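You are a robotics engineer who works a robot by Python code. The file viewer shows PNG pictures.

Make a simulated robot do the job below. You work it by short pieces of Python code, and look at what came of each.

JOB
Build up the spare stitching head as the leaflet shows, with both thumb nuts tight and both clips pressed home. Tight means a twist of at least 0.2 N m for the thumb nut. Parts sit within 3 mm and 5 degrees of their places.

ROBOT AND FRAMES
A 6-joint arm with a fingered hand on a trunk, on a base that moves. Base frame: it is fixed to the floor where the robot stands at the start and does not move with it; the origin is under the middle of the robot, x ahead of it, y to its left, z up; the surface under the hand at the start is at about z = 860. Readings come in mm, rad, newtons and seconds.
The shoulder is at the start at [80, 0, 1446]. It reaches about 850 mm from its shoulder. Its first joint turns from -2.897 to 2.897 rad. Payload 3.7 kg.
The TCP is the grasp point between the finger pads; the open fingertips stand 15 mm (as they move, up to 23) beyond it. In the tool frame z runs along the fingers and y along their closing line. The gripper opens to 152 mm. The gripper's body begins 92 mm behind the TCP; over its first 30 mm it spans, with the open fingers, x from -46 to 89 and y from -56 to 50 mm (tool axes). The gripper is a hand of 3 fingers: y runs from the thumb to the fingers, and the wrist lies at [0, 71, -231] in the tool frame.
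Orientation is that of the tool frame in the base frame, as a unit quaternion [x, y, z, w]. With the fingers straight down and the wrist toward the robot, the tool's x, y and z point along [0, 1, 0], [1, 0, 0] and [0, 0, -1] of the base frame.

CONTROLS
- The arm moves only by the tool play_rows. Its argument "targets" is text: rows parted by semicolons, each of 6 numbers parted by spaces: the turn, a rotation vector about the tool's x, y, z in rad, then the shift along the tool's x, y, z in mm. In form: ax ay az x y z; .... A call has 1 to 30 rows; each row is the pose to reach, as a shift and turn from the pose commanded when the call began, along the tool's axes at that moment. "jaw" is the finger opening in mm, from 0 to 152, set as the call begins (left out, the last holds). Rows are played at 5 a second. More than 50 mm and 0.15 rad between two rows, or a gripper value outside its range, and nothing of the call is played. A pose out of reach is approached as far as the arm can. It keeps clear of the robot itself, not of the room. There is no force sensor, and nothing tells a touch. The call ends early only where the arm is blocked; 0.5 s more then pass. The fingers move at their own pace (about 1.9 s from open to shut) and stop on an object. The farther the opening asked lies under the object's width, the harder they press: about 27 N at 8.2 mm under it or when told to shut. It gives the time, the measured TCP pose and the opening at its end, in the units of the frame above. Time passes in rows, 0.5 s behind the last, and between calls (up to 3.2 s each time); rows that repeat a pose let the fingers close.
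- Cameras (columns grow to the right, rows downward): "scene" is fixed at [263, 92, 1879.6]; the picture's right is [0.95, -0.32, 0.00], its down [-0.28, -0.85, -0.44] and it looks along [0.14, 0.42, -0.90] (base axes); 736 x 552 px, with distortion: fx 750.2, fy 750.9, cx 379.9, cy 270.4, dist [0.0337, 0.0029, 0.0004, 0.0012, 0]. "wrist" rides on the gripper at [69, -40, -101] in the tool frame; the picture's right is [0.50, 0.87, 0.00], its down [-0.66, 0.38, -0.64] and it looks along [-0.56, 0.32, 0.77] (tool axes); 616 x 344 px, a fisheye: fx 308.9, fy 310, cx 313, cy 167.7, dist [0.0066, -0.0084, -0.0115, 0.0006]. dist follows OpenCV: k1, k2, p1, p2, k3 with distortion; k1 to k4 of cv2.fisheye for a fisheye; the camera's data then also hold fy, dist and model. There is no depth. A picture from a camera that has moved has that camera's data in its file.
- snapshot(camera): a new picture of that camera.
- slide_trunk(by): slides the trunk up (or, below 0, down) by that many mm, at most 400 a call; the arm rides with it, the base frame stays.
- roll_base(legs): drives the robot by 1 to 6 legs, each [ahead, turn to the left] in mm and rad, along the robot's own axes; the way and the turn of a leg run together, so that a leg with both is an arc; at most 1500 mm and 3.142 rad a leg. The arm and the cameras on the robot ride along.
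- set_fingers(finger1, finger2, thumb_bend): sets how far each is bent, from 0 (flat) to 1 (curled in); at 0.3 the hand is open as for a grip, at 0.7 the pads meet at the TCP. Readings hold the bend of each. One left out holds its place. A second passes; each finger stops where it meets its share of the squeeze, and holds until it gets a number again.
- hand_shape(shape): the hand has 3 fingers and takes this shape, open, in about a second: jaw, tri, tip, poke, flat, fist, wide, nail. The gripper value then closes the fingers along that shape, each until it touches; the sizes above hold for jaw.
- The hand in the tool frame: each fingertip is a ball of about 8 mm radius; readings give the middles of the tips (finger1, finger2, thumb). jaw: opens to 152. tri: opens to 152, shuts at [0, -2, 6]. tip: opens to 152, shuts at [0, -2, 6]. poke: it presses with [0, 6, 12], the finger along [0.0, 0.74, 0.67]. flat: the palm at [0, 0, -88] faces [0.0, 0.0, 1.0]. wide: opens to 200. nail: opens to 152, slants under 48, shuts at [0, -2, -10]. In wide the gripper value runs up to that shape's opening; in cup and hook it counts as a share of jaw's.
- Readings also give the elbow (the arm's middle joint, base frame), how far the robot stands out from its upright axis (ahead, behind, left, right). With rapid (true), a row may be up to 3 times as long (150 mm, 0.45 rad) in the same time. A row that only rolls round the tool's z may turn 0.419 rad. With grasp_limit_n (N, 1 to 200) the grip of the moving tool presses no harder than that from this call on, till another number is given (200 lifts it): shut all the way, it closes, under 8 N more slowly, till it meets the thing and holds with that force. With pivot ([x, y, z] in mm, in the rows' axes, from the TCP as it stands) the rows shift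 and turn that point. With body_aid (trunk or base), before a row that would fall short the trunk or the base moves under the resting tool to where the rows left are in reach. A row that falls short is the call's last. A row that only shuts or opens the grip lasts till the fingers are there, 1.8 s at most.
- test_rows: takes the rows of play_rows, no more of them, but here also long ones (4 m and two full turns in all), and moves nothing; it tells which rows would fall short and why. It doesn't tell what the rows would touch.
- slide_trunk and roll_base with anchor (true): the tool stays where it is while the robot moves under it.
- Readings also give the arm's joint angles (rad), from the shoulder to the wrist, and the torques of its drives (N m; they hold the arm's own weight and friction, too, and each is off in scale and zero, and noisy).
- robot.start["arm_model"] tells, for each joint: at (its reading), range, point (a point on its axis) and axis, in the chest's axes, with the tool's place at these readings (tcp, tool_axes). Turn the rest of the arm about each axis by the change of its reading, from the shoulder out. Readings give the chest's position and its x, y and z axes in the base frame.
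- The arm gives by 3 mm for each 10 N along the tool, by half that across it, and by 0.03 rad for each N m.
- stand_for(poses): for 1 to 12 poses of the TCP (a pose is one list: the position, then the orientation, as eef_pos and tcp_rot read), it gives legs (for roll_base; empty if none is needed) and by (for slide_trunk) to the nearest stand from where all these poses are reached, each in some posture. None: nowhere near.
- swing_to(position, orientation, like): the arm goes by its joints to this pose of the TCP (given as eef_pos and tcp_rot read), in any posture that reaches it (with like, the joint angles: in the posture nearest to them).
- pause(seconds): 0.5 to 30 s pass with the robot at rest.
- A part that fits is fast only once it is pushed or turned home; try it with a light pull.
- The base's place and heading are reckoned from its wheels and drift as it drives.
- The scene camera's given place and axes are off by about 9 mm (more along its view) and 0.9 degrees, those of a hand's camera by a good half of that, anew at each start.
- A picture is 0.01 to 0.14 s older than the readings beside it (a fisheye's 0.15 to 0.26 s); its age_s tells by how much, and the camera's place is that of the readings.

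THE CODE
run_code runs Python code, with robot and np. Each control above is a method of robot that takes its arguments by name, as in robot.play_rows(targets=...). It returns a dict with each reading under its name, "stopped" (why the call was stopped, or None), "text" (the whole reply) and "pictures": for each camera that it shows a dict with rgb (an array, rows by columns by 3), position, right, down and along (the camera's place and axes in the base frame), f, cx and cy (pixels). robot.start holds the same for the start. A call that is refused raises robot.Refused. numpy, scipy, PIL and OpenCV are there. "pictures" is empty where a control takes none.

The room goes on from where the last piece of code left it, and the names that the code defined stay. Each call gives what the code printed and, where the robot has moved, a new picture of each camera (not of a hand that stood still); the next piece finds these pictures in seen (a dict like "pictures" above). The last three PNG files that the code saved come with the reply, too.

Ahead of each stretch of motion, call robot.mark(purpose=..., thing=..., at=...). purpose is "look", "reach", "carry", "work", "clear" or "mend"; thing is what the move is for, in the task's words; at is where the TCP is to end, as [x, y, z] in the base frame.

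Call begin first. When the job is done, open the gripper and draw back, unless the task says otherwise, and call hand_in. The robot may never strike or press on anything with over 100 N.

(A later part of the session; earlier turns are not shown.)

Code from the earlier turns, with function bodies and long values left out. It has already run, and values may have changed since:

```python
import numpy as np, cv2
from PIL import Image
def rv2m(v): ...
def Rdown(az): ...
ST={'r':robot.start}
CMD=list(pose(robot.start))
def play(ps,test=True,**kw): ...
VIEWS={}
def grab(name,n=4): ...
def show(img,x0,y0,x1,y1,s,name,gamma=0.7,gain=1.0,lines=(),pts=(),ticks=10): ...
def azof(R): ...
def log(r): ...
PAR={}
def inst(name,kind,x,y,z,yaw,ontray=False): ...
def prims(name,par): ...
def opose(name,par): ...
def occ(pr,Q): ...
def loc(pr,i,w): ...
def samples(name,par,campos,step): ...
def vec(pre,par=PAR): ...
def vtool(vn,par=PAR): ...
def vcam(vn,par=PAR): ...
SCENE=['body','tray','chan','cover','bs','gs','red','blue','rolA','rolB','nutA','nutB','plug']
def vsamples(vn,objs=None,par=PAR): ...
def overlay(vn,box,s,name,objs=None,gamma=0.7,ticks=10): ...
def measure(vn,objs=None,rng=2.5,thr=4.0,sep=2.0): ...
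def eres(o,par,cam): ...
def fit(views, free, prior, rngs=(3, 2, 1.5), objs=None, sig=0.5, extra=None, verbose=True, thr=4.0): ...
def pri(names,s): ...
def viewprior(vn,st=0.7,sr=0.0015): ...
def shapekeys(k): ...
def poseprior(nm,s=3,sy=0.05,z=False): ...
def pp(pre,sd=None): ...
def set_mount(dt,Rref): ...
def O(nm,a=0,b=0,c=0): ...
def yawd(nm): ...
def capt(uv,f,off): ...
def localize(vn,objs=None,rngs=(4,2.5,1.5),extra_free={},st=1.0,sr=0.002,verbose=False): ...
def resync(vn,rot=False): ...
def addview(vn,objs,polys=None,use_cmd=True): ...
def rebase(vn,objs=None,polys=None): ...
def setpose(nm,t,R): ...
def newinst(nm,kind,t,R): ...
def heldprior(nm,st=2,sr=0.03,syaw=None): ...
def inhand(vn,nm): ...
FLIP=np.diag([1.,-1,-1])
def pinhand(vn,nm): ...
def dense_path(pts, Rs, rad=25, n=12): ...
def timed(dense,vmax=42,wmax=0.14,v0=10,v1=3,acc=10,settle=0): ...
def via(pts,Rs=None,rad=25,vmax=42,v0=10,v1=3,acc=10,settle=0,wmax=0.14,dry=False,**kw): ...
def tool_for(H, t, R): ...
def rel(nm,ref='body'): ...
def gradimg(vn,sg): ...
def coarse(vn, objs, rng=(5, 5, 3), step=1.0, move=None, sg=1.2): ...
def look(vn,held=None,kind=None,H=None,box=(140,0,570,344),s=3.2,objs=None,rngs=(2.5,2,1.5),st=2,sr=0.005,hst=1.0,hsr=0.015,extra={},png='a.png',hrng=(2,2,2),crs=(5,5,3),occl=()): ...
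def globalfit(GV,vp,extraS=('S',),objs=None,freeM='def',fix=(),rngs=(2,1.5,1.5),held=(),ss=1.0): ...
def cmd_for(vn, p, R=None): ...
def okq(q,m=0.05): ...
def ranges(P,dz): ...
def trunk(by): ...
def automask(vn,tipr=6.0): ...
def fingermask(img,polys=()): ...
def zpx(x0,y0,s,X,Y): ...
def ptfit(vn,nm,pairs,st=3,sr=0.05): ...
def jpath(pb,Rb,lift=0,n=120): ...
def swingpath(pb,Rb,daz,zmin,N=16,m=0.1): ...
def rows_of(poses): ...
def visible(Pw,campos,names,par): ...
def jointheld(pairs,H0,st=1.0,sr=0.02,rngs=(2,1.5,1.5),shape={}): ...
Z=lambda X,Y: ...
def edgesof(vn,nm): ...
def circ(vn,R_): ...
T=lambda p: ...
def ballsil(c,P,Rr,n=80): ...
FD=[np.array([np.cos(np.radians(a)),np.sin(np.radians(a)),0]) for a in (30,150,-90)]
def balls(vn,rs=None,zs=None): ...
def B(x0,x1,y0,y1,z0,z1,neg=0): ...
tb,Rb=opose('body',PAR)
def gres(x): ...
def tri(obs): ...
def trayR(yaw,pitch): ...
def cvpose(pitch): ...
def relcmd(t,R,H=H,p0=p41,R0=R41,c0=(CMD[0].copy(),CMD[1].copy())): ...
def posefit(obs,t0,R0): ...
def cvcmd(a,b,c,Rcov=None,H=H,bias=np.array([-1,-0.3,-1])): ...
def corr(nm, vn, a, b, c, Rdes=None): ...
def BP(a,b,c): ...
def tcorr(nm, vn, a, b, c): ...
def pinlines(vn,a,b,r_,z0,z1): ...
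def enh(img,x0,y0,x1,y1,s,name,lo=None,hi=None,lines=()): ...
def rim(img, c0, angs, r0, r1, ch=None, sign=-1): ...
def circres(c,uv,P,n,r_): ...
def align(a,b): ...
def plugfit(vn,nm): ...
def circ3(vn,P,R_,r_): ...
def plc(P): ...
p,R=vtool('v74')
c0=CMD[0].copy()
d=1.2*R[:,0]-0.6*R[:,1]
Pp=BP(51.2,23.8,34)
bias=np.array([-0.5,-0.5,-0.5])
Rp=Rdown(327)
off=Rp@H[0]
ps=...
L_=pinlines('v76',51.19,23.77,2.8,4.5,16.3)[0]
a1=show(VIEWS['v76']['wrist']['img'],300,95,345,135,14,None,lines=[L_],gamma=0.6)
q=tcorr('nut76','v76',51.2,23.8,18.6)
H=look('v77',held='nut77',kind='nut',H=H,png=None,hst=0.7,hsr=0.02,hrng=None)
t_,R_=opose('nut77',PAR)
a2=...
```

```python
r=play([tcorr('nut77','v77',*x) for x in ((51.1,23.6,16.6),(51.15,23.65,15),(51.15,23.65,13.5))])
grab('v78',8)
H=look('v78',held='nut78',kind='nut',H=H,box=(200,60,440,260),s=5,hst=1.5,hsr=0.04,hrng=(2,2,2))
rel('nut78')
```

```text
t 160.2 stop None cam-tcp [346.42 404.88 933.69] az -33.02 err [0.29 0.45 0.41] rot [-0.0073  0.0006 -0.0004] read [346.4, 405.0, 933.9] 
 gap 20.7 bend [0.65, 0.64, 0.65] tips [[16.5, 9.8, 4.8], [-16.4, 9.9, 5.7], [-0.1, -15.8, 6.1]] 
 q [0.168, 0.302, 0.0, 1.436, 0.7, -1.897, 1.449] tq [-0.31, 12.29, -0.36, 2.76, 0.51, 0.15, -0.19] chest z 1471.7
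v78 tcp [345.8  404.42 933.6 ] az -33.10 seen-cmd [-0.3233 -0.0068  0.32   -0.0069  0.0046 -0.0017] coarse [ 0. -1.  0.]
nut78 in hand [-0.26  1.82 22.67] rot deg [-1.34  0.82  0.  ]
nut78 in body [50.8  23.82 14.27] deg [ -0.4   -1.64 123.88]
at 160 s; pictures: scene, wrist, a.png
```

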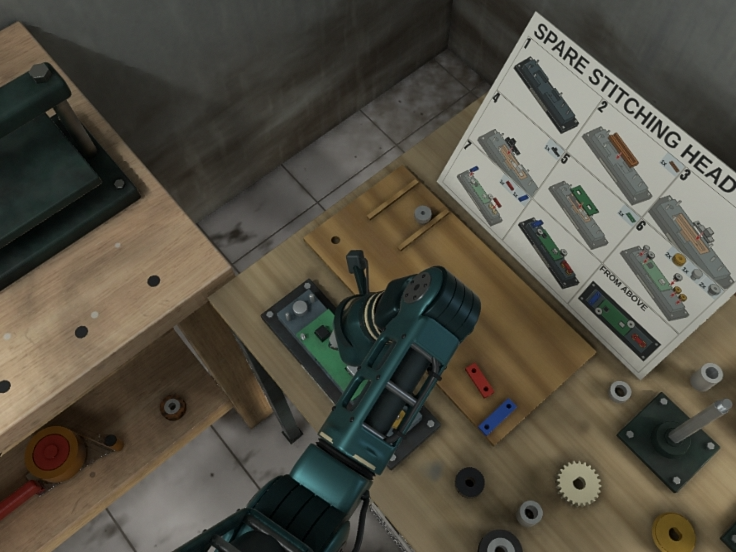

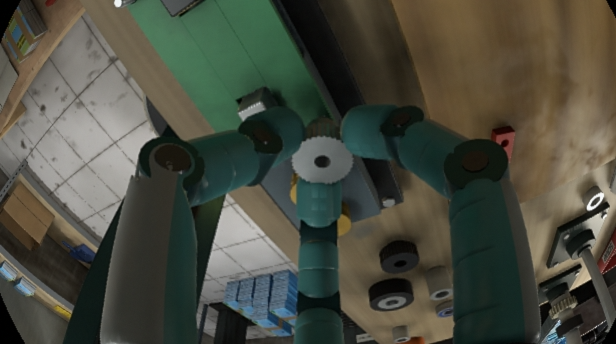

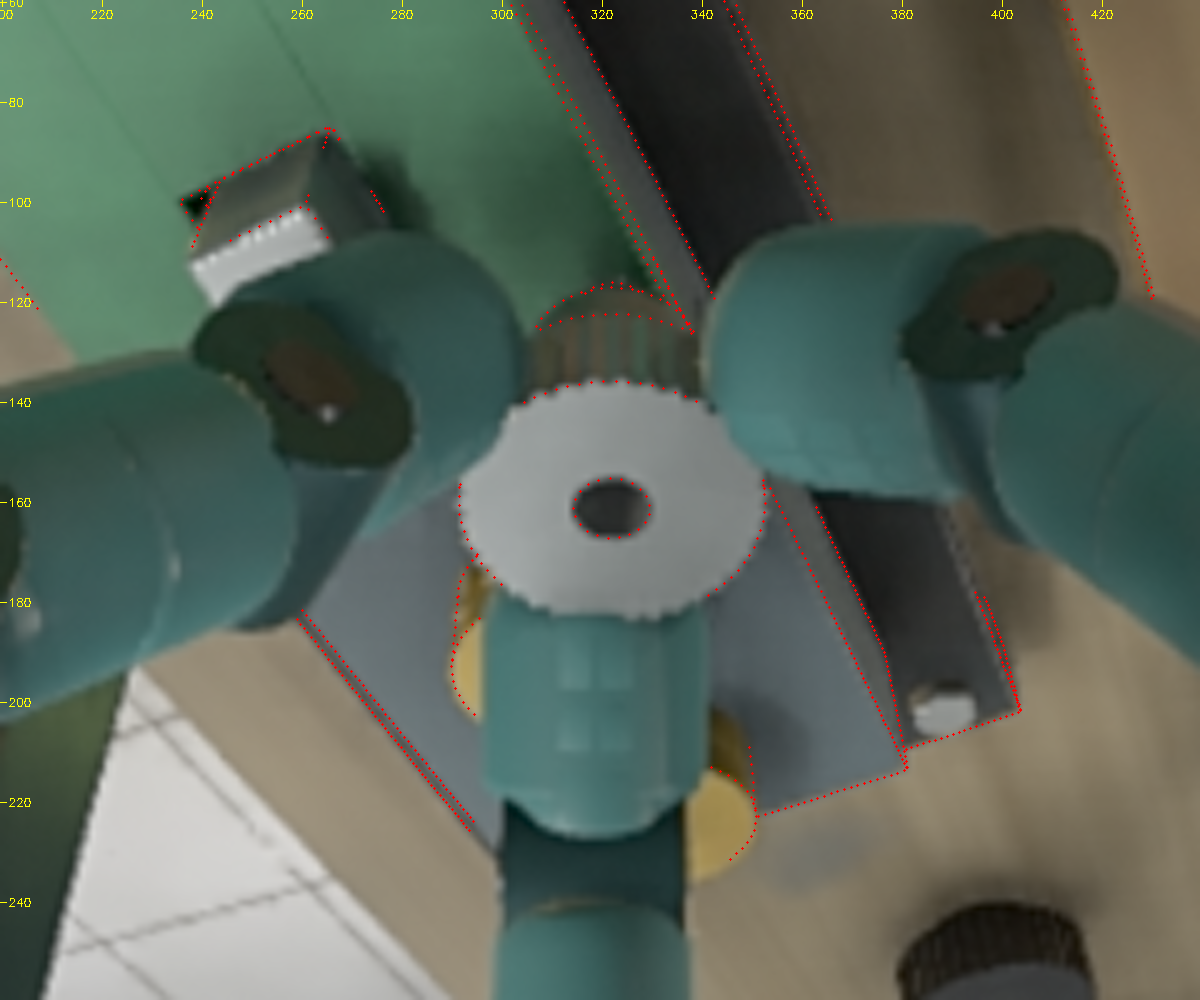

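```python
c0=CMD[0].copy()
r=play([(c0+[0,0,-1.5],CMD[1]),(c0+[0,0,-3],CMD[1])])
grab('v79',8)
H=look('v79',held='nut79',kind='nut',H=H,box=(200,60,440,260),s=5,hst=1.5,hsr=0.04,hrng=(2,2,2))
rel('nut79')
```

```text
t 161.1 stop None cam-tcp [346.65 406.19 930.86] az -33.16 err [0.52 1.77 0.58] rot [-0.0083 -0.0007 -0.0029] read [345.9, 404.7, 931.8] 
 gap 20.8 bend [0.65, 0.64, 0.65] tips [[16.5, 9.8, 4.8], [-16.4, 9.9, 5.7], [-0.1, -16.8, 6.1]] 
 q [0.168, 0.302, 0.0, 1.424, 0.696, -1.887, 1.44] tq [-0.25, 12.46, -0.45, 2.88, 0.5, 0.14, -0.16] chest z 1471.7
v79 tcp [345.86 403.86 929.94] az -33.09 seen-cmd [-0.2667 -0.5678 -0.3368 -0.0051  0.0058 -0.0015] coarse [ 0. -1. -1.]
nut79 in hand [-0.17  1.59 22.58] rot deg [-0.91  0.31  0.  ]
nut79 in body [51.04 23.59 10.69] deg [ -0.58  -0.79 123.89]
at 161 s; pictures: scene, wrist, a.png
```

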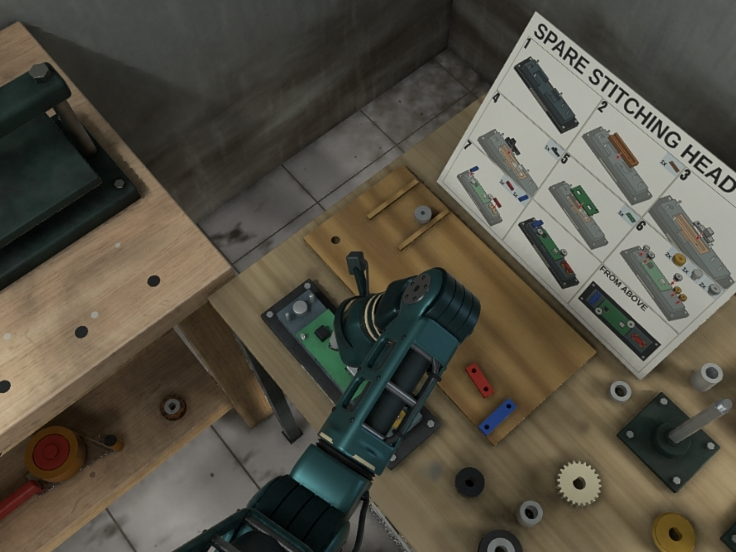

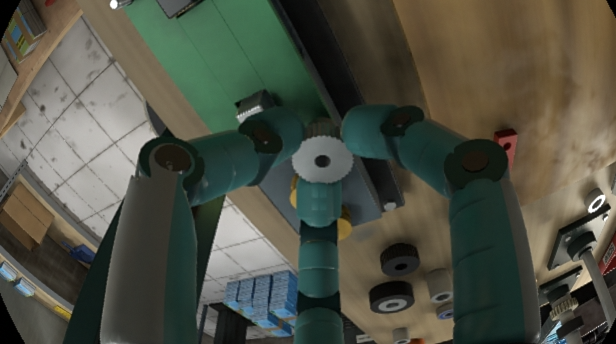

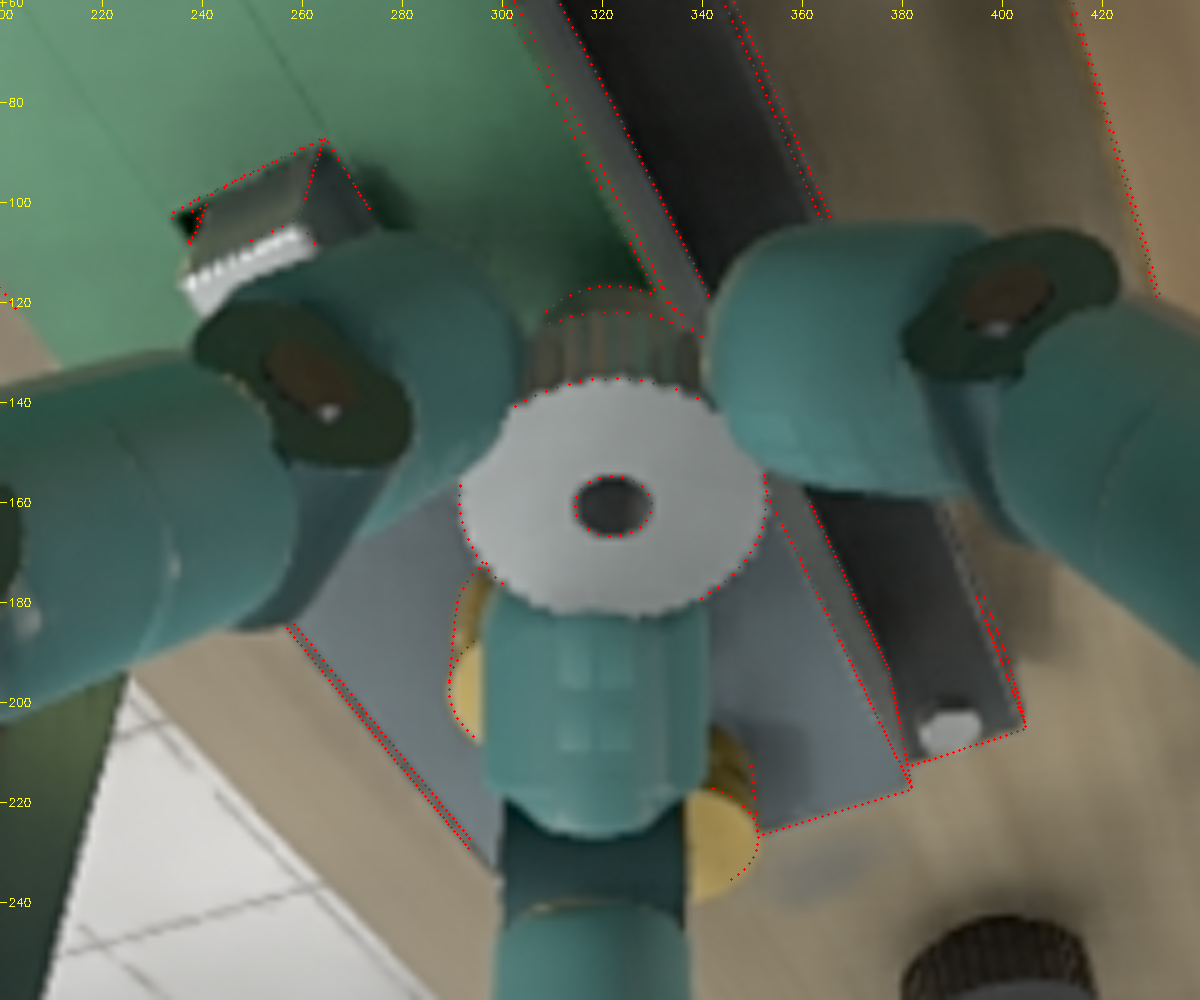

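```python
c0=CMD[0].copy()
r=play([(c0+[0,0,-1.7],CMD[1]),(c0+[0,0,-3.4],CMD[1])])
grab('v80',8)
H=look('v80',held='nut80',kind='nut',H=H,box=(200,60,440,260),s=5,hst=1.5,hsr=0.04,hrng=(2,2,2))
rel('nut80')
```

```text
t 162.0 stop None cam-tcp [347.88 406.09 928.22] az -33.08 err [1.75 1.67 1.34] rot [-0.0052  0.0002 -0.0015] read [346.3, 405.4, 928.8] 
 gap 20.9 bend [0.65, 0.64, 0.65] tips [[16.5, 9.8, 4.8], [-16.4, 9.9, 5.7], [0.3, -16.2, 5.8]] 
 q [0.168, 0.302, 0.0, 1.414, 0.696, -1.88, 1.433] tq [-0.25, 11.34, -0.42, 1.54, 0.32, 0.35, -0.28] chest z 1471.7
v80 tcp [346.15 403.91 928.48] az -33.12 seen-cmd [ 0.0271 -0.5136  1.5988 -0.0035  0.0052 -0.0022] coarse [ 0. -1.  1.]
nut80 in hand [-0.3   1.4  22.06] rot deg [ 0.05 -0.07 -0.  ]
nut80 in body [51.   23.7   9.75] deg [ -0.33   0.43 123.86]
at 162 s; pictures: scene, wrist, a.png
```

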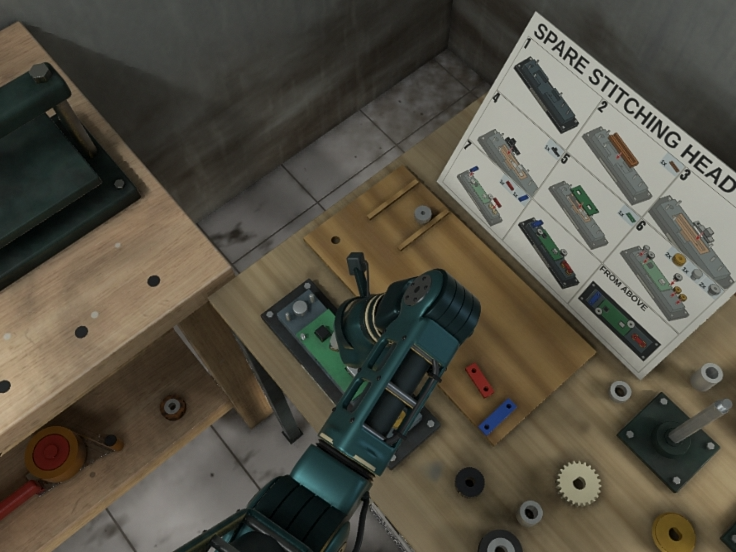

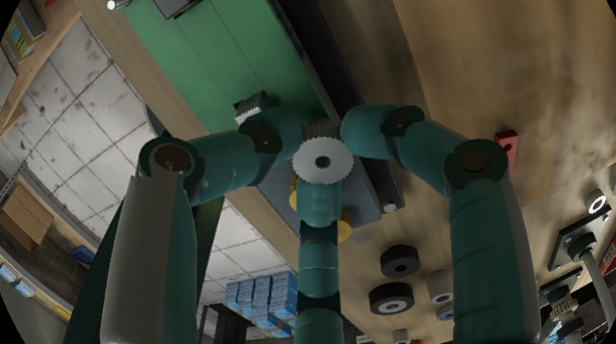

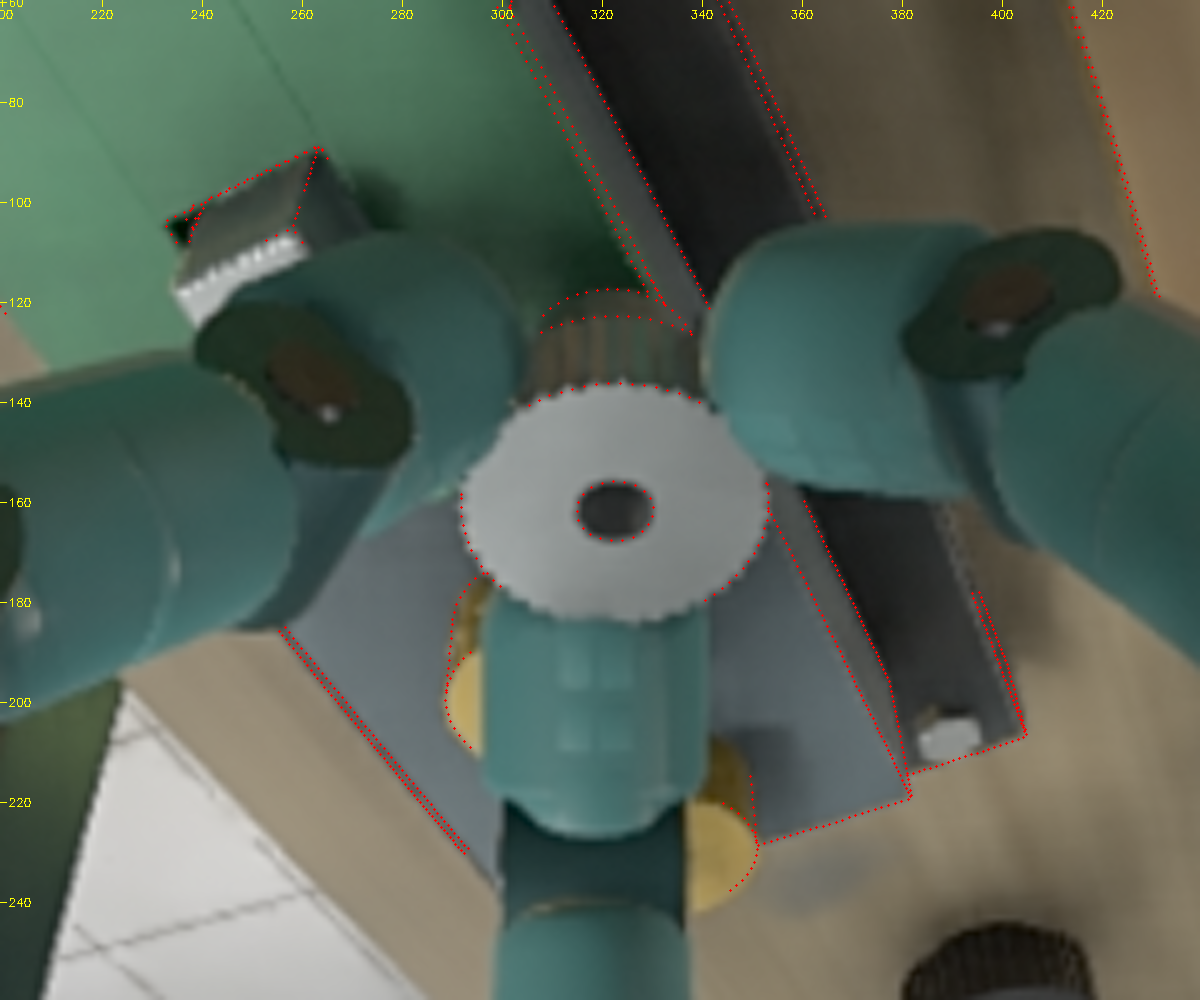

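```python
def roll(deg,piv=(0,0,0),dzs=0,n=None,settle=0,**kw):
    # clockwise (seen from above) turn about the tool's z through piv; dzs: sink along the tool's z meanwhile
    a=np.radians(deg); n=n or max(2,int(np.ceil(abs(a)/0.30)))
    w_=np.ones(n); 
    if n>3: w_[0]=w_[-1]=0.65
    f=np.r_[np.cumsum(w_)/w_.sum(),np.ones(settle)]
    rows='; '.join('0 0 %.4f 0 0 %.2f'%(a*x,dzs*x) for x in f)
    piv=np.array(piv,float)
    args=dict(pivot=[float(x) for x in piv]) if np.any(piv) else {}
    t=robot.test_rows(targets=rows)['text']
    if 'would fall short' in t: print(t); raise RuntimeError('short')
    r=robot.play_rows(targets=rows,**args,**kw)
    Rn=CMD[1]@rv2m([0,0,a]); CMD[0]=CMD[0]+CMD[1]@piv-Rn@piv+CMD[1]@[0,0,dzs]; CMD[1]=Rn
    log(r)
    if r['stopped']: print(r['text'])
    return r
robot.mark(purpose='work',thing='thumb nut',at=list(CMD[0].round(0)))
r=roll(85,piv=(-0.3,1.4,0))
grab('v81',8)
H=look('v81',held='nut81',kind='nut',H=H,box=(200,60,440,260),s=5,hst=1.5,hsr=0.04,hrng=(2,2,2))
rel('nut81')
```

```text
t 163.5 stop None cam-tcp [349.28 405.04 928.46] az -117.83 err [1.22 0.54 1.58] rot [ 0.0067 -0.0003  0.003 ] read [348.3, 405.5, 930.2] 
 gap 20.9 bend [0.65, 0.65, 0.65] tips [[16.5, 9.8, 4.8], [-16.1, 9.0, 6.2], [0.3, -16.2, 5.8]] 
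 q [0.051, 0.049, 0.0, 1.756, 0.199, -1.129, 2.843] tq [-0.95, 7.06, -0.42, 2.42, 0.02, 0.43, -0.07] chest z 1471.6
v81 tcp [348.23 404.31 928.17] az -117.40 seen-cmd [ 0.1689 -0.1953  1.2949  0.0043  0.0109  0.0104] coarse [0. 0. 1.]
nut81 in hand [-0.02  1.31 21.95] rot deg [-0.16 -0.25 -0.  ]
nut81 in body [50.73 24.16  9.56] deg [-0.54  0.81 39.58]
at 163 s; pictures: scene, wrist, a.png
```

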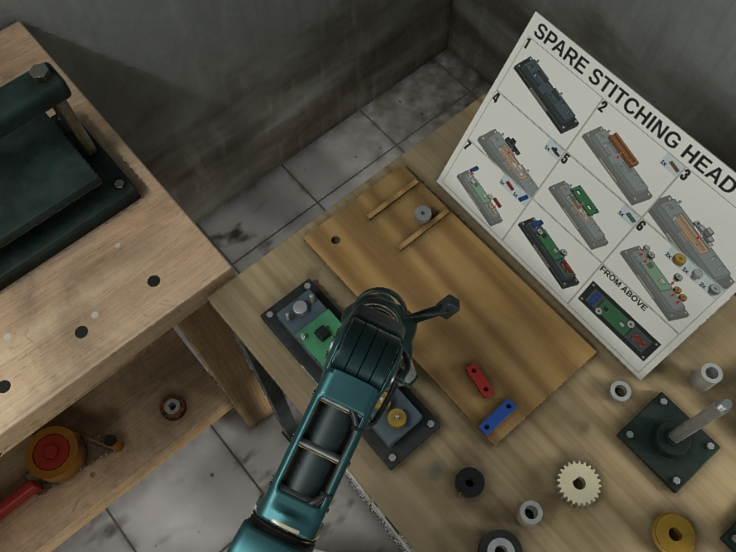

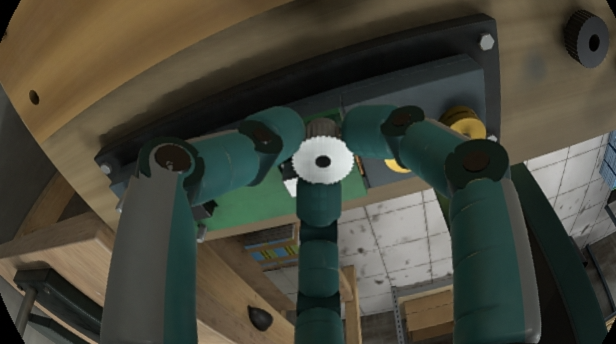

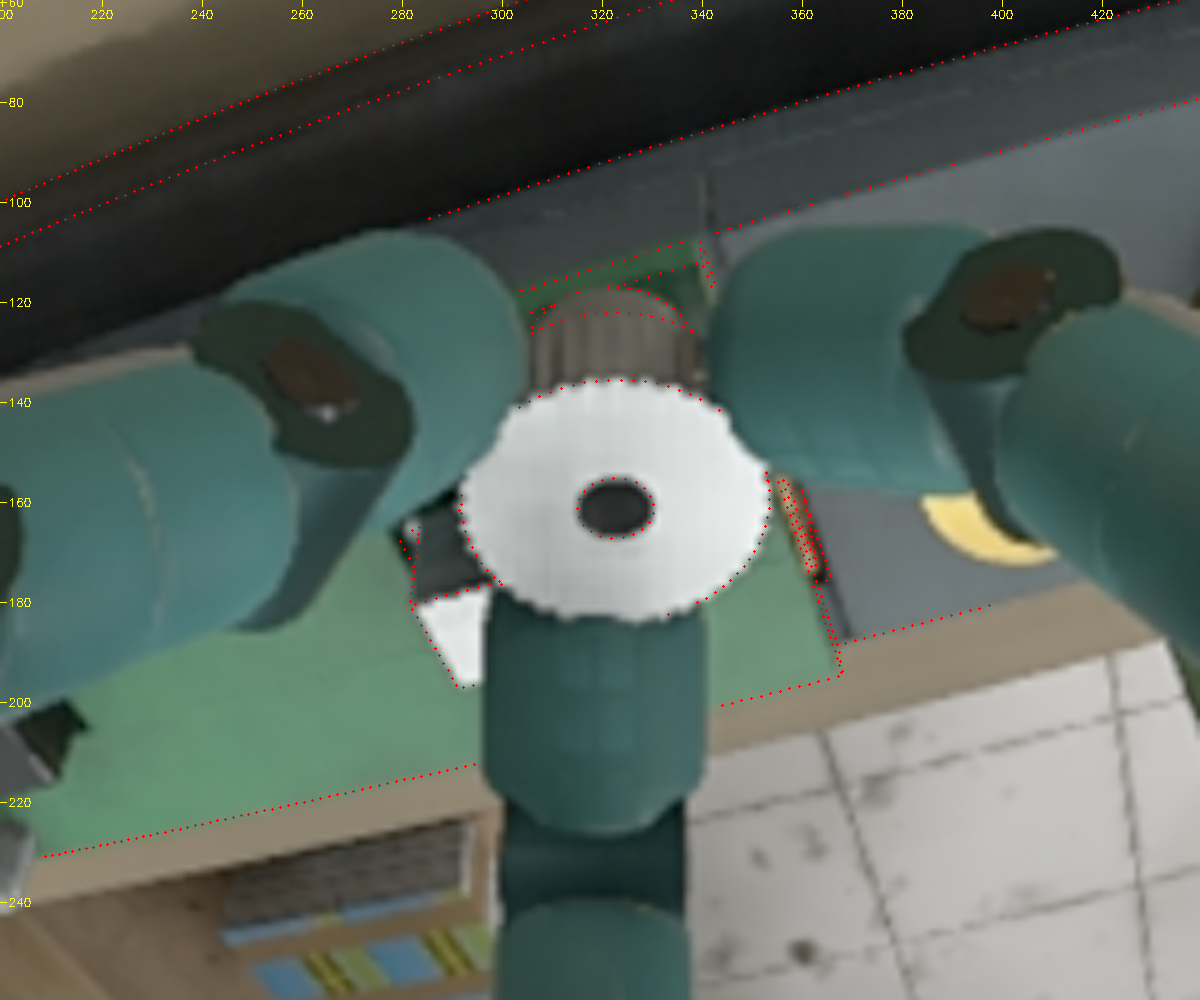

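```python
def roll(deg,piv=(0,0,0),dzs=0,n=None,settle=0,hold=0,**kw):
    a=np.radians(deg); n=n or max(2,int(np.ceil(abs(a)/0.32)))
    w_=np.ones(n); 
    if n>3: w_[0]=w_[-1]=0.7
    f=np.r_[np.zeros(hold),np.cumsum(w_)/w_.sum(),np.ones(settle)]
    rows='; '.join('0 0 %.4f 0 0 %.2f'%(a*x,dzs*x) for x in f)
    piv=np.array(piv,float)
    args=dict(pivot=[float(x) for x in piv]) if np.any(piv) else {}
    t=robot.test_rows(targets=rows)['text']
    if 'would fall short' in t: print(t); raise RuntimeError('short')
    r=robot.play_rows(targets=rows,**args,**kw)
    Rn=CMD[1]@rv2m([0,0,a]); CMD[0]=CMD[0]+CMD[1]@piv-Rn@piv+CMD[1]@[0,0,dzs]; CMD[1]=Rn
    log(r)
    if r['stopped']: print(r['text'])
    return r
def nutz(vn,nm,a,b,z0,png='a.png'):
    # nut upright on its stud: only its height is fitted
    newinst(nm,'nut',BP(a,b,z0),Rb); look(vn,png=None,occl=[nm])
    coarse(vn,[nm],(0,0,2),0.25,nm)
    pr={**pri(['@%s.x'%nm,'@%s.y'%nm],0.03),**pri(['@%s.z'%nm],2)}
    fit([vn],list(pr),pr,rngs=(2,1.5,1.5),objs=[nm],verbose=False); d,e=rel(nm); print('  in hand',inhand(vn,nm)[0].round(2))
    if png: overlay(vn,(200,60,440,260),5,png,ticks=20)
    return d[2]
PIV=(-0.1,1.3,0)
try:
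    r=roll(-90,piv=PIV,dzs=-1.0,hold=1,jaw=33)
except robot.Refused as e:
    print('refused',e)
else:
    grab('v82',8); nutz('v82','n82',51.1,23.75,9.6)
```

```text
t 166.0 stop None cam-tcp [348.21 406.46 929.03] az -27.97 err [1.95 2.36 1.15] rot [ 0.0011 -0.0046  0.0006] read [348.6, 404.3, 929.0] 
 gap 31.7 bend [0.62, 0.61, 0.62] tips [[21.1, 12.2, 5.6], [-21.6, 12.5, 5.6], [0.3, -23.2, 6.1]] 
 q [0.166, 0.316, 0.0, 1.396, 0.684, -1.923, 1.354] tq [-0.65, 10.45, -0.43, 1.07, 0.39, -0.68, 0.2] chest z 1470.7
v82 tcp [347.37 404.75 928.22] az -28.82 seen-cmd [ 1.1122  0.6456  0.3363  0.0024 -0.0037 -0.0143] coarse [1. 2. 1.]
n82 in body [51.08 23.71  9.17] deg [0. 0. 0.]
  in hand [-1.98  0.67 22.37]
at 166 s; pictures: scene, wrist, a.png
```

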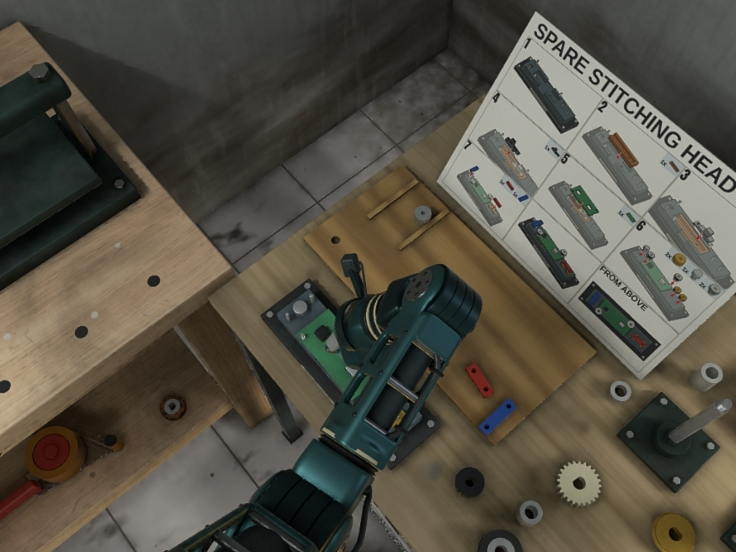

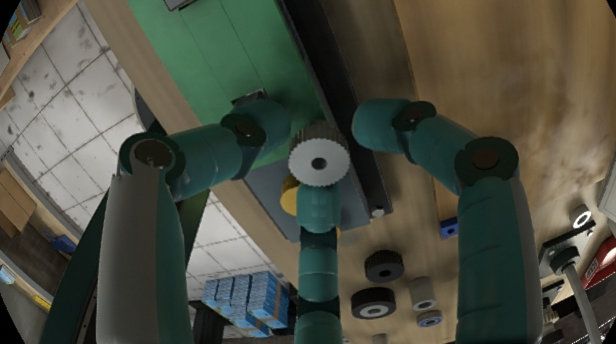

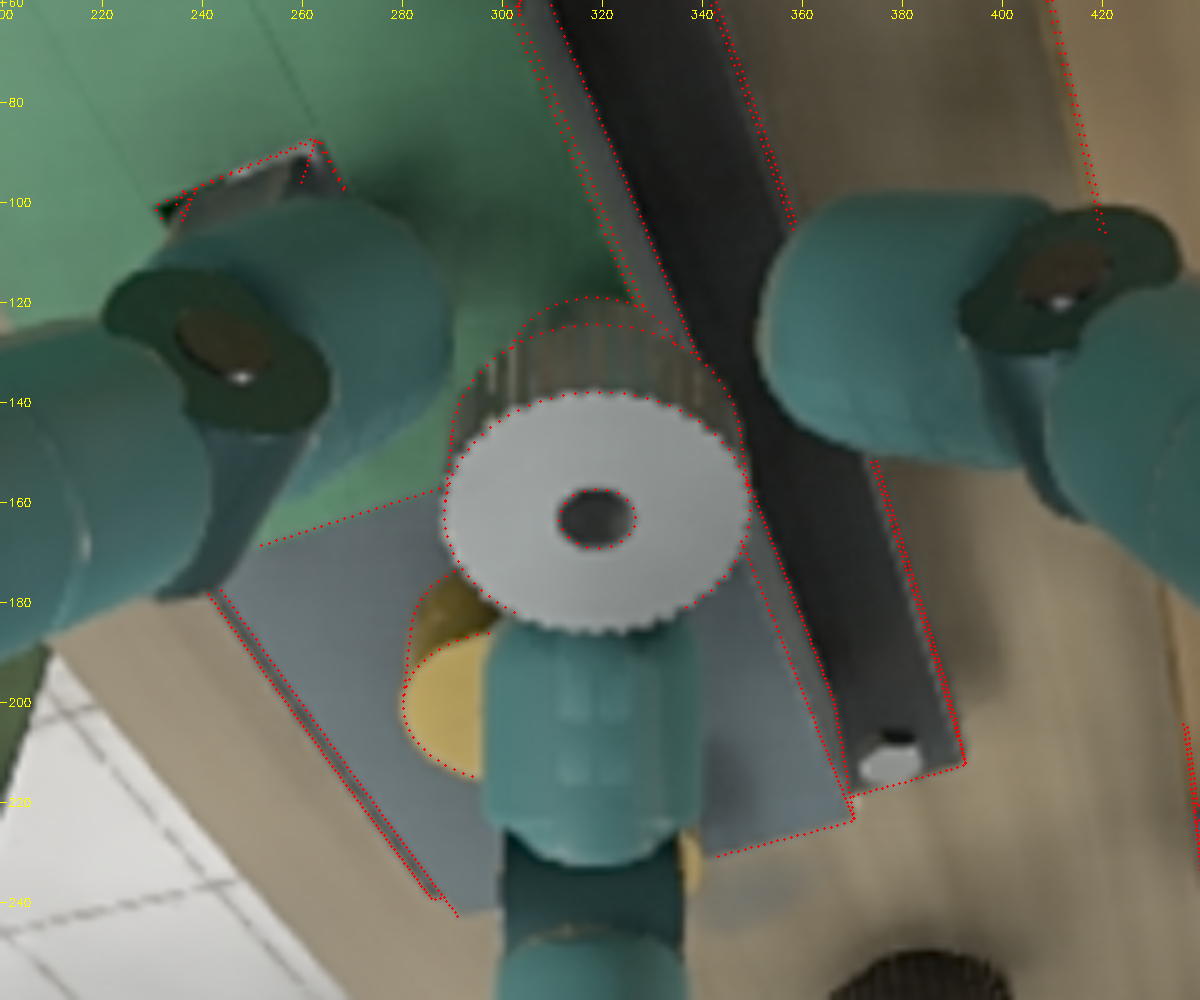

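```python
r=play([(CMD[0]+[0,0,1.9],CMD[1])],jaw=0,grasp_limit_n=12)
r=roll(90,piv=PIV,hold=1)
r=roll(-90,piv=PIV,hold=1,jaw=33)
grab('v83',8); nutz('v83','n83',51.1,23.75,8.6,png=None)
r=roll(90,piv=PIV,hold=1,jaw=0)
r=roll(-90,piv=PIV,hold=1,jaw=33)
grab('v84',8); nutz('v84','n84',51.1,23.75,8.0)
```

```text
t 166.7 stop None cam-tcp [346.97 404.41 929.14] az -28.01 err [ 0.71  0.3  -0.64] rot [-0.0004 -0.0029 -0.0001] read [346.1, 404.1, 931.9] 
 gap 17.9 bend [0.63, 0.63, 0.66] tips [[17.7, 10.3, 7.5], [-18.1, 9.7, 7.1], [0.4, -18.9, 7.7]] 
 q [0.166, 0.316, 0.0, 1.4, 0.686, -1.93, 1.358] tq [-0.26, 12.96, -0.49, 2.65, 0.29, 0.26, -0.18] chest z 1471.5
t 168.3 stop None cam-tcp [348.68 405.66 928.15] az -118.11 err [ 0.63  1.15 -1.63] rot [-0.     -0.0044 -0.0019] read [347.5, 404.8, 928.7] 
 gap 20.0 bend [0.65, 0.65, 0.65] tips [[16.4, 9.5, 5.7], [-16.2, 9.6, 6.3], [0.2, -17.1, 6.6]] 
 q [0.045, 0.047, 0.0, 1.761, 0.185, -1.131, 2.852] tq [-0.69, 10.54, -0.52, 4.83, 0.09, 1.22, -0.18] chest z 1471.5
t 170.8 stop None cam-tcp [346.41 405.89 930.1 ] az -27.83 err [0.15 1.78 0.32] rot [ 0.0013 -0.0008  0.003 ] read [346.9, 404.1, 931.3] 
 gap 33.4 bend [0.61, 0.61, 0.61] tips [[20.9, 11.6, 6.1], [-22.0, 13.1, 6.1], [-0.1, -23.9, 6.0]] 
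 q [0.166, 0.314, 0.0, 1.405, 0.688, -1.932, 1.358] tq [0.1, 13.14, -0.35, 2.34, 0.45, 0.19, -0.12] chest z 1471.5
v83 tcp [345.74 403.51 928.86] az -28.10 seen-cmd [-0.5205 -0.5903 -0.9237  0.003  -0.0027 -0.0017] coarse [ 0. -1. -1.]
n83 in body [51.09 23.71  8.93] deg [0. 0. 0.]
  in hand [-0.14  1.54 23.26]
t 173.3 stop None cam-tcp [348.03 404.5  929.6 ] az -118.16 err [-0.03 -0.01 -0.18] rot [ 0.0016  0.0001 -0.0028] read [349.5, 404.0, 931.4] 
 gap 22.0 bend [0.65, 0.65, 0.64] tips [[15.6, 9.0, 6.0], [-16.0, 8.9, 5.6], [0.1, -17.1, 5.3]] 
 q [0.047, 0.049, 0.0, 1.763, 0.188, -1.138, 2.855] tq [-1.15, 9.51, -0.42, 4.01, 0.22, 0.95, -0.06] chest z 1471.5
t 175.7 stop None cam-tcp [345.6  404.59 929.78] az -27.85 err [-0.66  0.49  0.  ] rot [ 0.0003 -0.0029  0.0027] read [345.7, 404.6, 930.1] 
 gap 32.8 bend [0.62, 0.62, 0.61] tips [[20.9, 12.1, 7.2], [-20.9, 12.2, 5.8], [-0.2, -24.9, 6.6]] 
 q [0.166, 0.312, 0.0, 1.407, 0.688, -1.93, 1.36] tq [0.11, 13.05, -0.51, 2.19, 0.52, 0.08, -0.12] chest z 1472.0
v84 tcp [345.2  404.56 928.81] az -28.91 seen-cmd [-1.056   0.4557 -0.969  -0.0129 -0.0036 -0.016 ] coarse [-2.  1.  1.]
n84 in body [51.08 23.71  7.08] deg [0. 0. 0.]
  in hand [-0.44  2.29 25.09]
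at 176 s; pictures: scene, wrist, a.png
```

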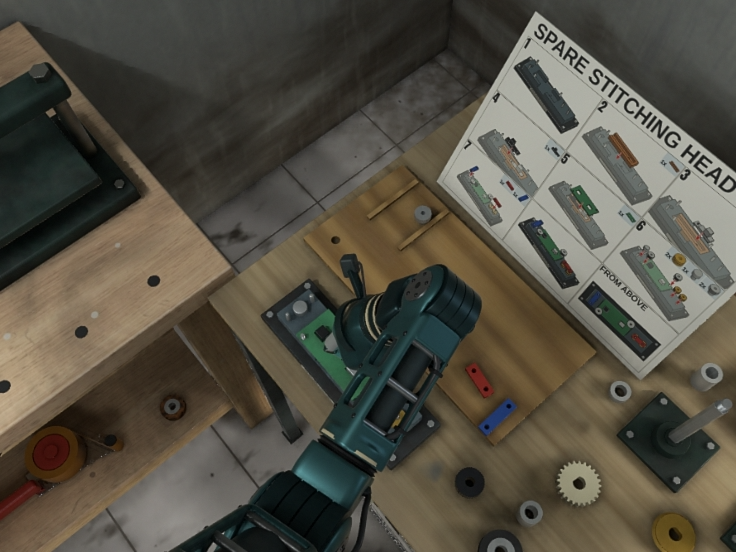

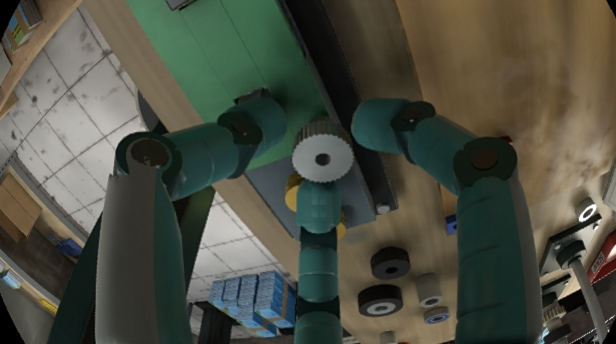

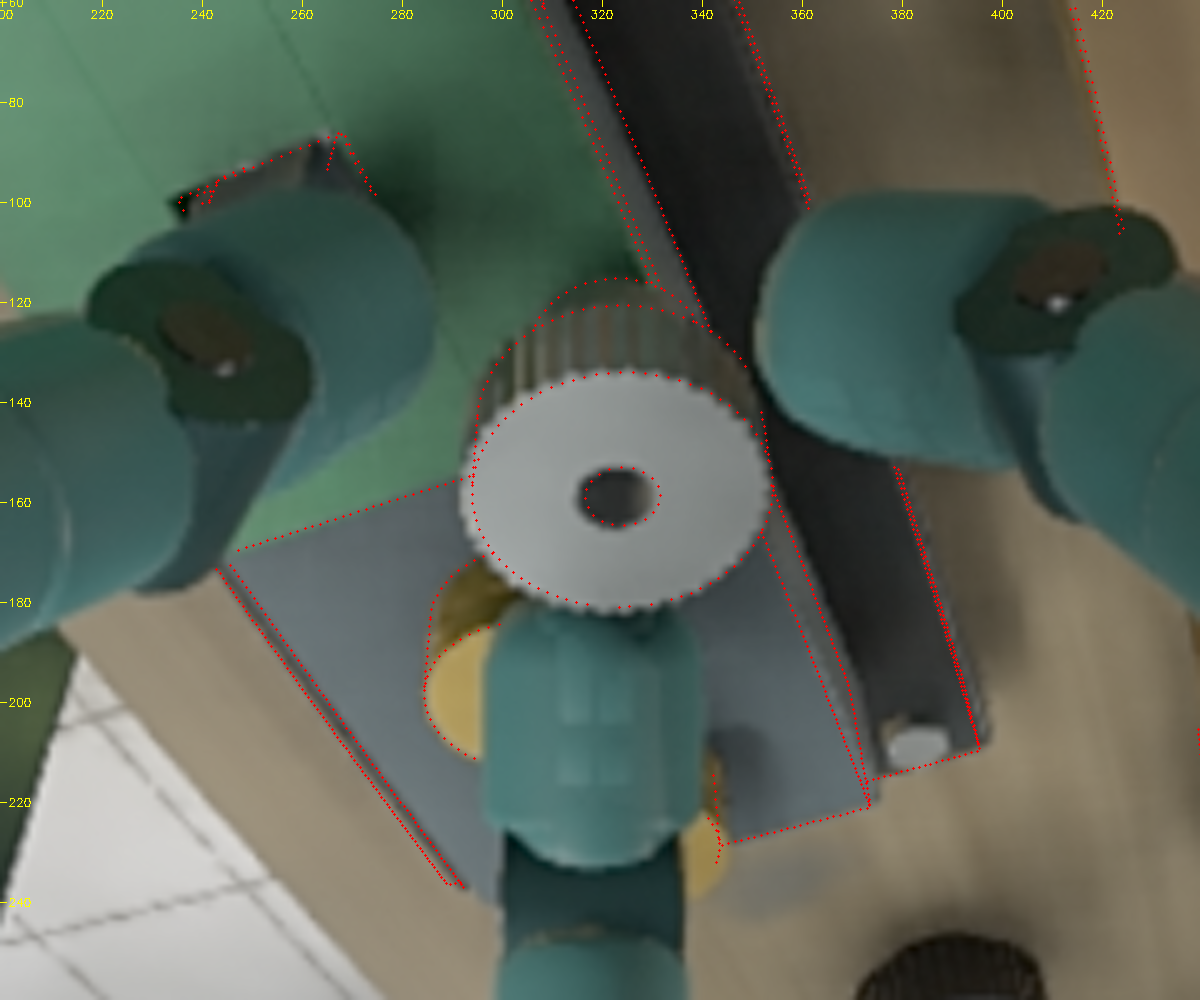

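```python
def score(vn,objs):
    Ms=measure(vn,objs,1.5); cam=vcam(vn); return sum((o['w']*np.exp(-0.5*(eres(o,PAR,cam)/0.5)**2)).sum() for o in Ms)
def look2(vn,occl=(),yaws=(-0.03,-0.015,0,0.015,0.03),objs=None,crs=(3,3,2)):
    best=None; objs=objs or SCENE
    for y in yaws:
        addview(vn,SCENE+list(occl)); PAR['#%s.f'%vn]=y; pr=viewprior(vn,2,0.004); pr['#%s.f'%vn]=(0,0.03)
        coarse(vn,objs,crs); fit([vn],list(pr),pr,rngs=(2.5,2,1.5),objs=objs,verbose=False); s=score(vn,objs)
        if best is None or s>best[0]: best=(s,{k:PAR[k] for k in pr})
    PAR.update(best[1]); p,R=vtool(vn); print(vn,'tcp',p.round(2),'az %.2f'%azof(R),'seen-cmd',vec('#'+vn).round(4),'score %.0f'%best[0])
def nutz(vn,nm,a,b,z0,png='a.png'):
    newinst(nm,'nut',BP(a,b,z0),Rb); look2(vn,occl=[nm])
    coarse(vn,[nm],(0,0,2),0.25,nm)
    pr={**pri(['@%s.x'%nm,'@%s.y'%nm],0.03),**pri(['@%s.z'%nm],2)}
    fit([vn],list(pr),pr,rngs=(2,1.5,1.5),objs=[nm],verbose=False); d,e=rel(nm); print('  in hand',inhand(vn,nm)[0].round(2))
    if png: overlay(vn,(200,60,440,260),5,png,ticks=20)
    return d[2]
for vn,z0 in (('v80',9.7),('v81',9.4),('v82',9.2),('v83',8.6),('v84',8.0)): nutz(vn,'n'+vn[1:],51.1,23.75,z0,png='a.png' if vn=='v84' else None)
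```

```text
v80 tcp [346.16 403.89 928.47] az -33.13 seen-cmd [ 0.0336 -0.5336  1.5932 -0.0034  0.0051 -0.0022] score 352
n80 in body [51.1  23.76  9.58] deg [0. 0. 0.]
  in hand [-0.3   1.51 22.22]
v81 tcp [348.2  404.29 928.17] az -117.40 seen-cmd [ 0.1421 -0.215   1.2867  0.0045  0.0104  0.0104] score 580
n81 in body [51.04 23.77  8.79] deg [0. 0. 0.]
  in hand [-0.01  1.79 22.71]
v82 tcp [347.4  404.7  928.23] az -28.85 seen-cmd [ 1.1425  0.5942  0.3485  0.0029 -0.0036 -0.0148] score 338
n82 in body [51.08 23.71  9.25] deg [0. 0. 0.]
  in hand [-1.96  0.63 22.3 ]
v83 tcp [345.75 403.5  928.85] az -28.11 seen-cmd [-0.5064 -0.6088 -0.9331  0.0031 -0.0026 -0.0019] score 412
n83 in body [51.09 23.71  8.95] deg [0. 0. 0.]
  in hand [-0.13  1.52 23.23]
v84 tcp [345.82 403.35 928.77] az -30.26 seen-cmd [-0.4362 -0.7498 -1.0078 -0.0011 -0.0048 -0.0394] score 337
n84 in body [51.08 23.7   8.71] deg [0. 0. 0.]
  in hand [ 0.07  1.28 23.4 ]
at 176 s; pictures: a.png
```

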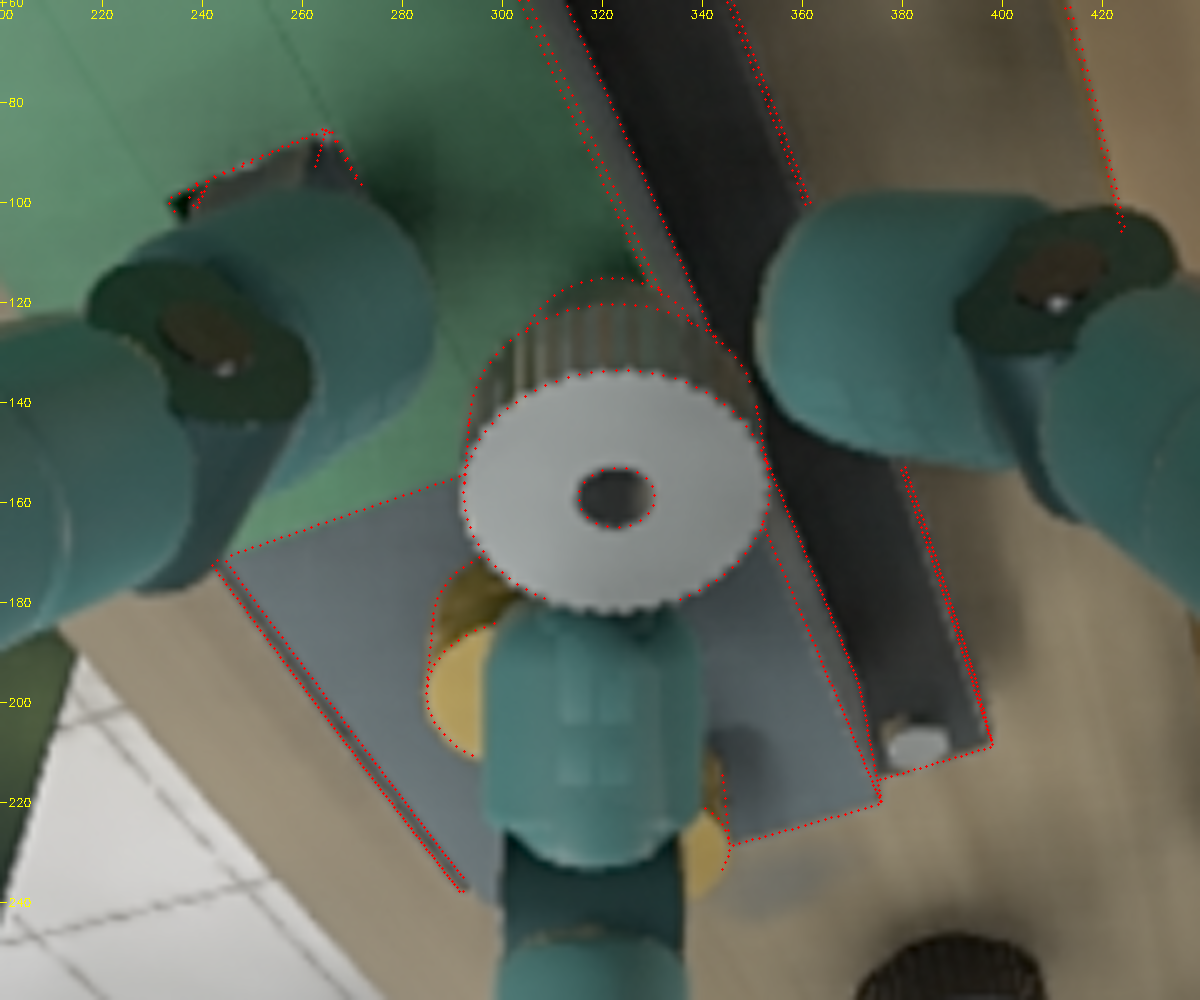

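```python
NR=BP(51.1,23.75,0)
def orbit_pose(N,ang,rho,zc,Rh,fi,rf,bias):
    # hand pose that puts finger fi's ball centre (finger at radius rf) at polar (rho,ang) about N, at body height zc
    Pb=N+np.array([rho*np.cos(np.radians(ang)),rho*np.sin(np.radians(ang)),zc])
    return Pb-Rh@(FD[fi]*(rf+2.3)+[0,0,5.7])-bias,Rh
Rh=Rdown(310); bias=np.array([-0.3,-0.6,-0.9])
ps=[orbit_pose(NR,130-22.5*i,20.5,27.4,Rh,2,62,bias) for i in range(17)]
print(robot.test_rows(targets=rows_of(ps))['text'])
p0=orbit_pose(NR,130,27,27.4,Rh,2,62,bias)[0]
robot.mark(purpose='reach',thing='thumb nut',at=list(p0.round(0)))
c0=CMD[0].copy()
r=via([c0+[0,0,17],p0+[0,0,16],p0+[0,0,6]],[CMD[1],Rh,Rh],rad=8,vmax=22,v0=9,v1=3,acc=7,settle=1,jaw=108)
grab('v85',8); nutz('v85','n85',51.1,23.75,8.7,png=None)
overlay('v85',(60,0,460,260),3.3,'a.png',ticks=20)
for b in balls('v85'): print((Rb.T@(b-NR)).round(1))
show(VIEWS['v85']['wrist']['img'],120,20,320,180,6,'b.png',lines=[ballsil(vcam('v85'),balls('v85')[2],10.3)])
```

```text
every row is in reach
fingertips at the last pose, as now bent (base frame): [[400.0, 374.0, 925.0], [368.0, 347.0, 926.0], [360.0, 389.0, 925.0]]
t 177.4 stop None cam-tcp [372.04 375.73 936.37] az -50.03 err [ 0.63  0.96 -0.3 ] rot [-0.0011 -0.0044 -0.0005] read [371.1, 376.1, 937.4] 
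 gap 104.6 bend [0.42, 0.42, 0.43] tips [[54.4, 30.6, 5.9], [-54.3, 31.4, 5.6], [-0.4, -62.2, 6.4]] 
 q [0.279, 0.243, 0.0, 1.534, 0.712, -1.801, 1.611] tq [-0.8, 11.33, -0.45, 2.95, 0.42, 0.34, -0.22] chest z 1472.0
v85 tcp [371.72 374.42 938.29] az -49.88 seen-cmd [ 0.3115 -0.3546  1.6246  0.0008  0.0071  0.0021] score 735
n85 in body [51.05 23.74  8.31] deg [0. 0. 0.]
  in hand [ -0.38 -37.38  33.51]
[50.1 74.6 35.6]
[ 83.3 -32.7  36.4]
[-26.   -7.5  35.9]
at 177 s; pictures: scene, wrist, a.png, b.png
```

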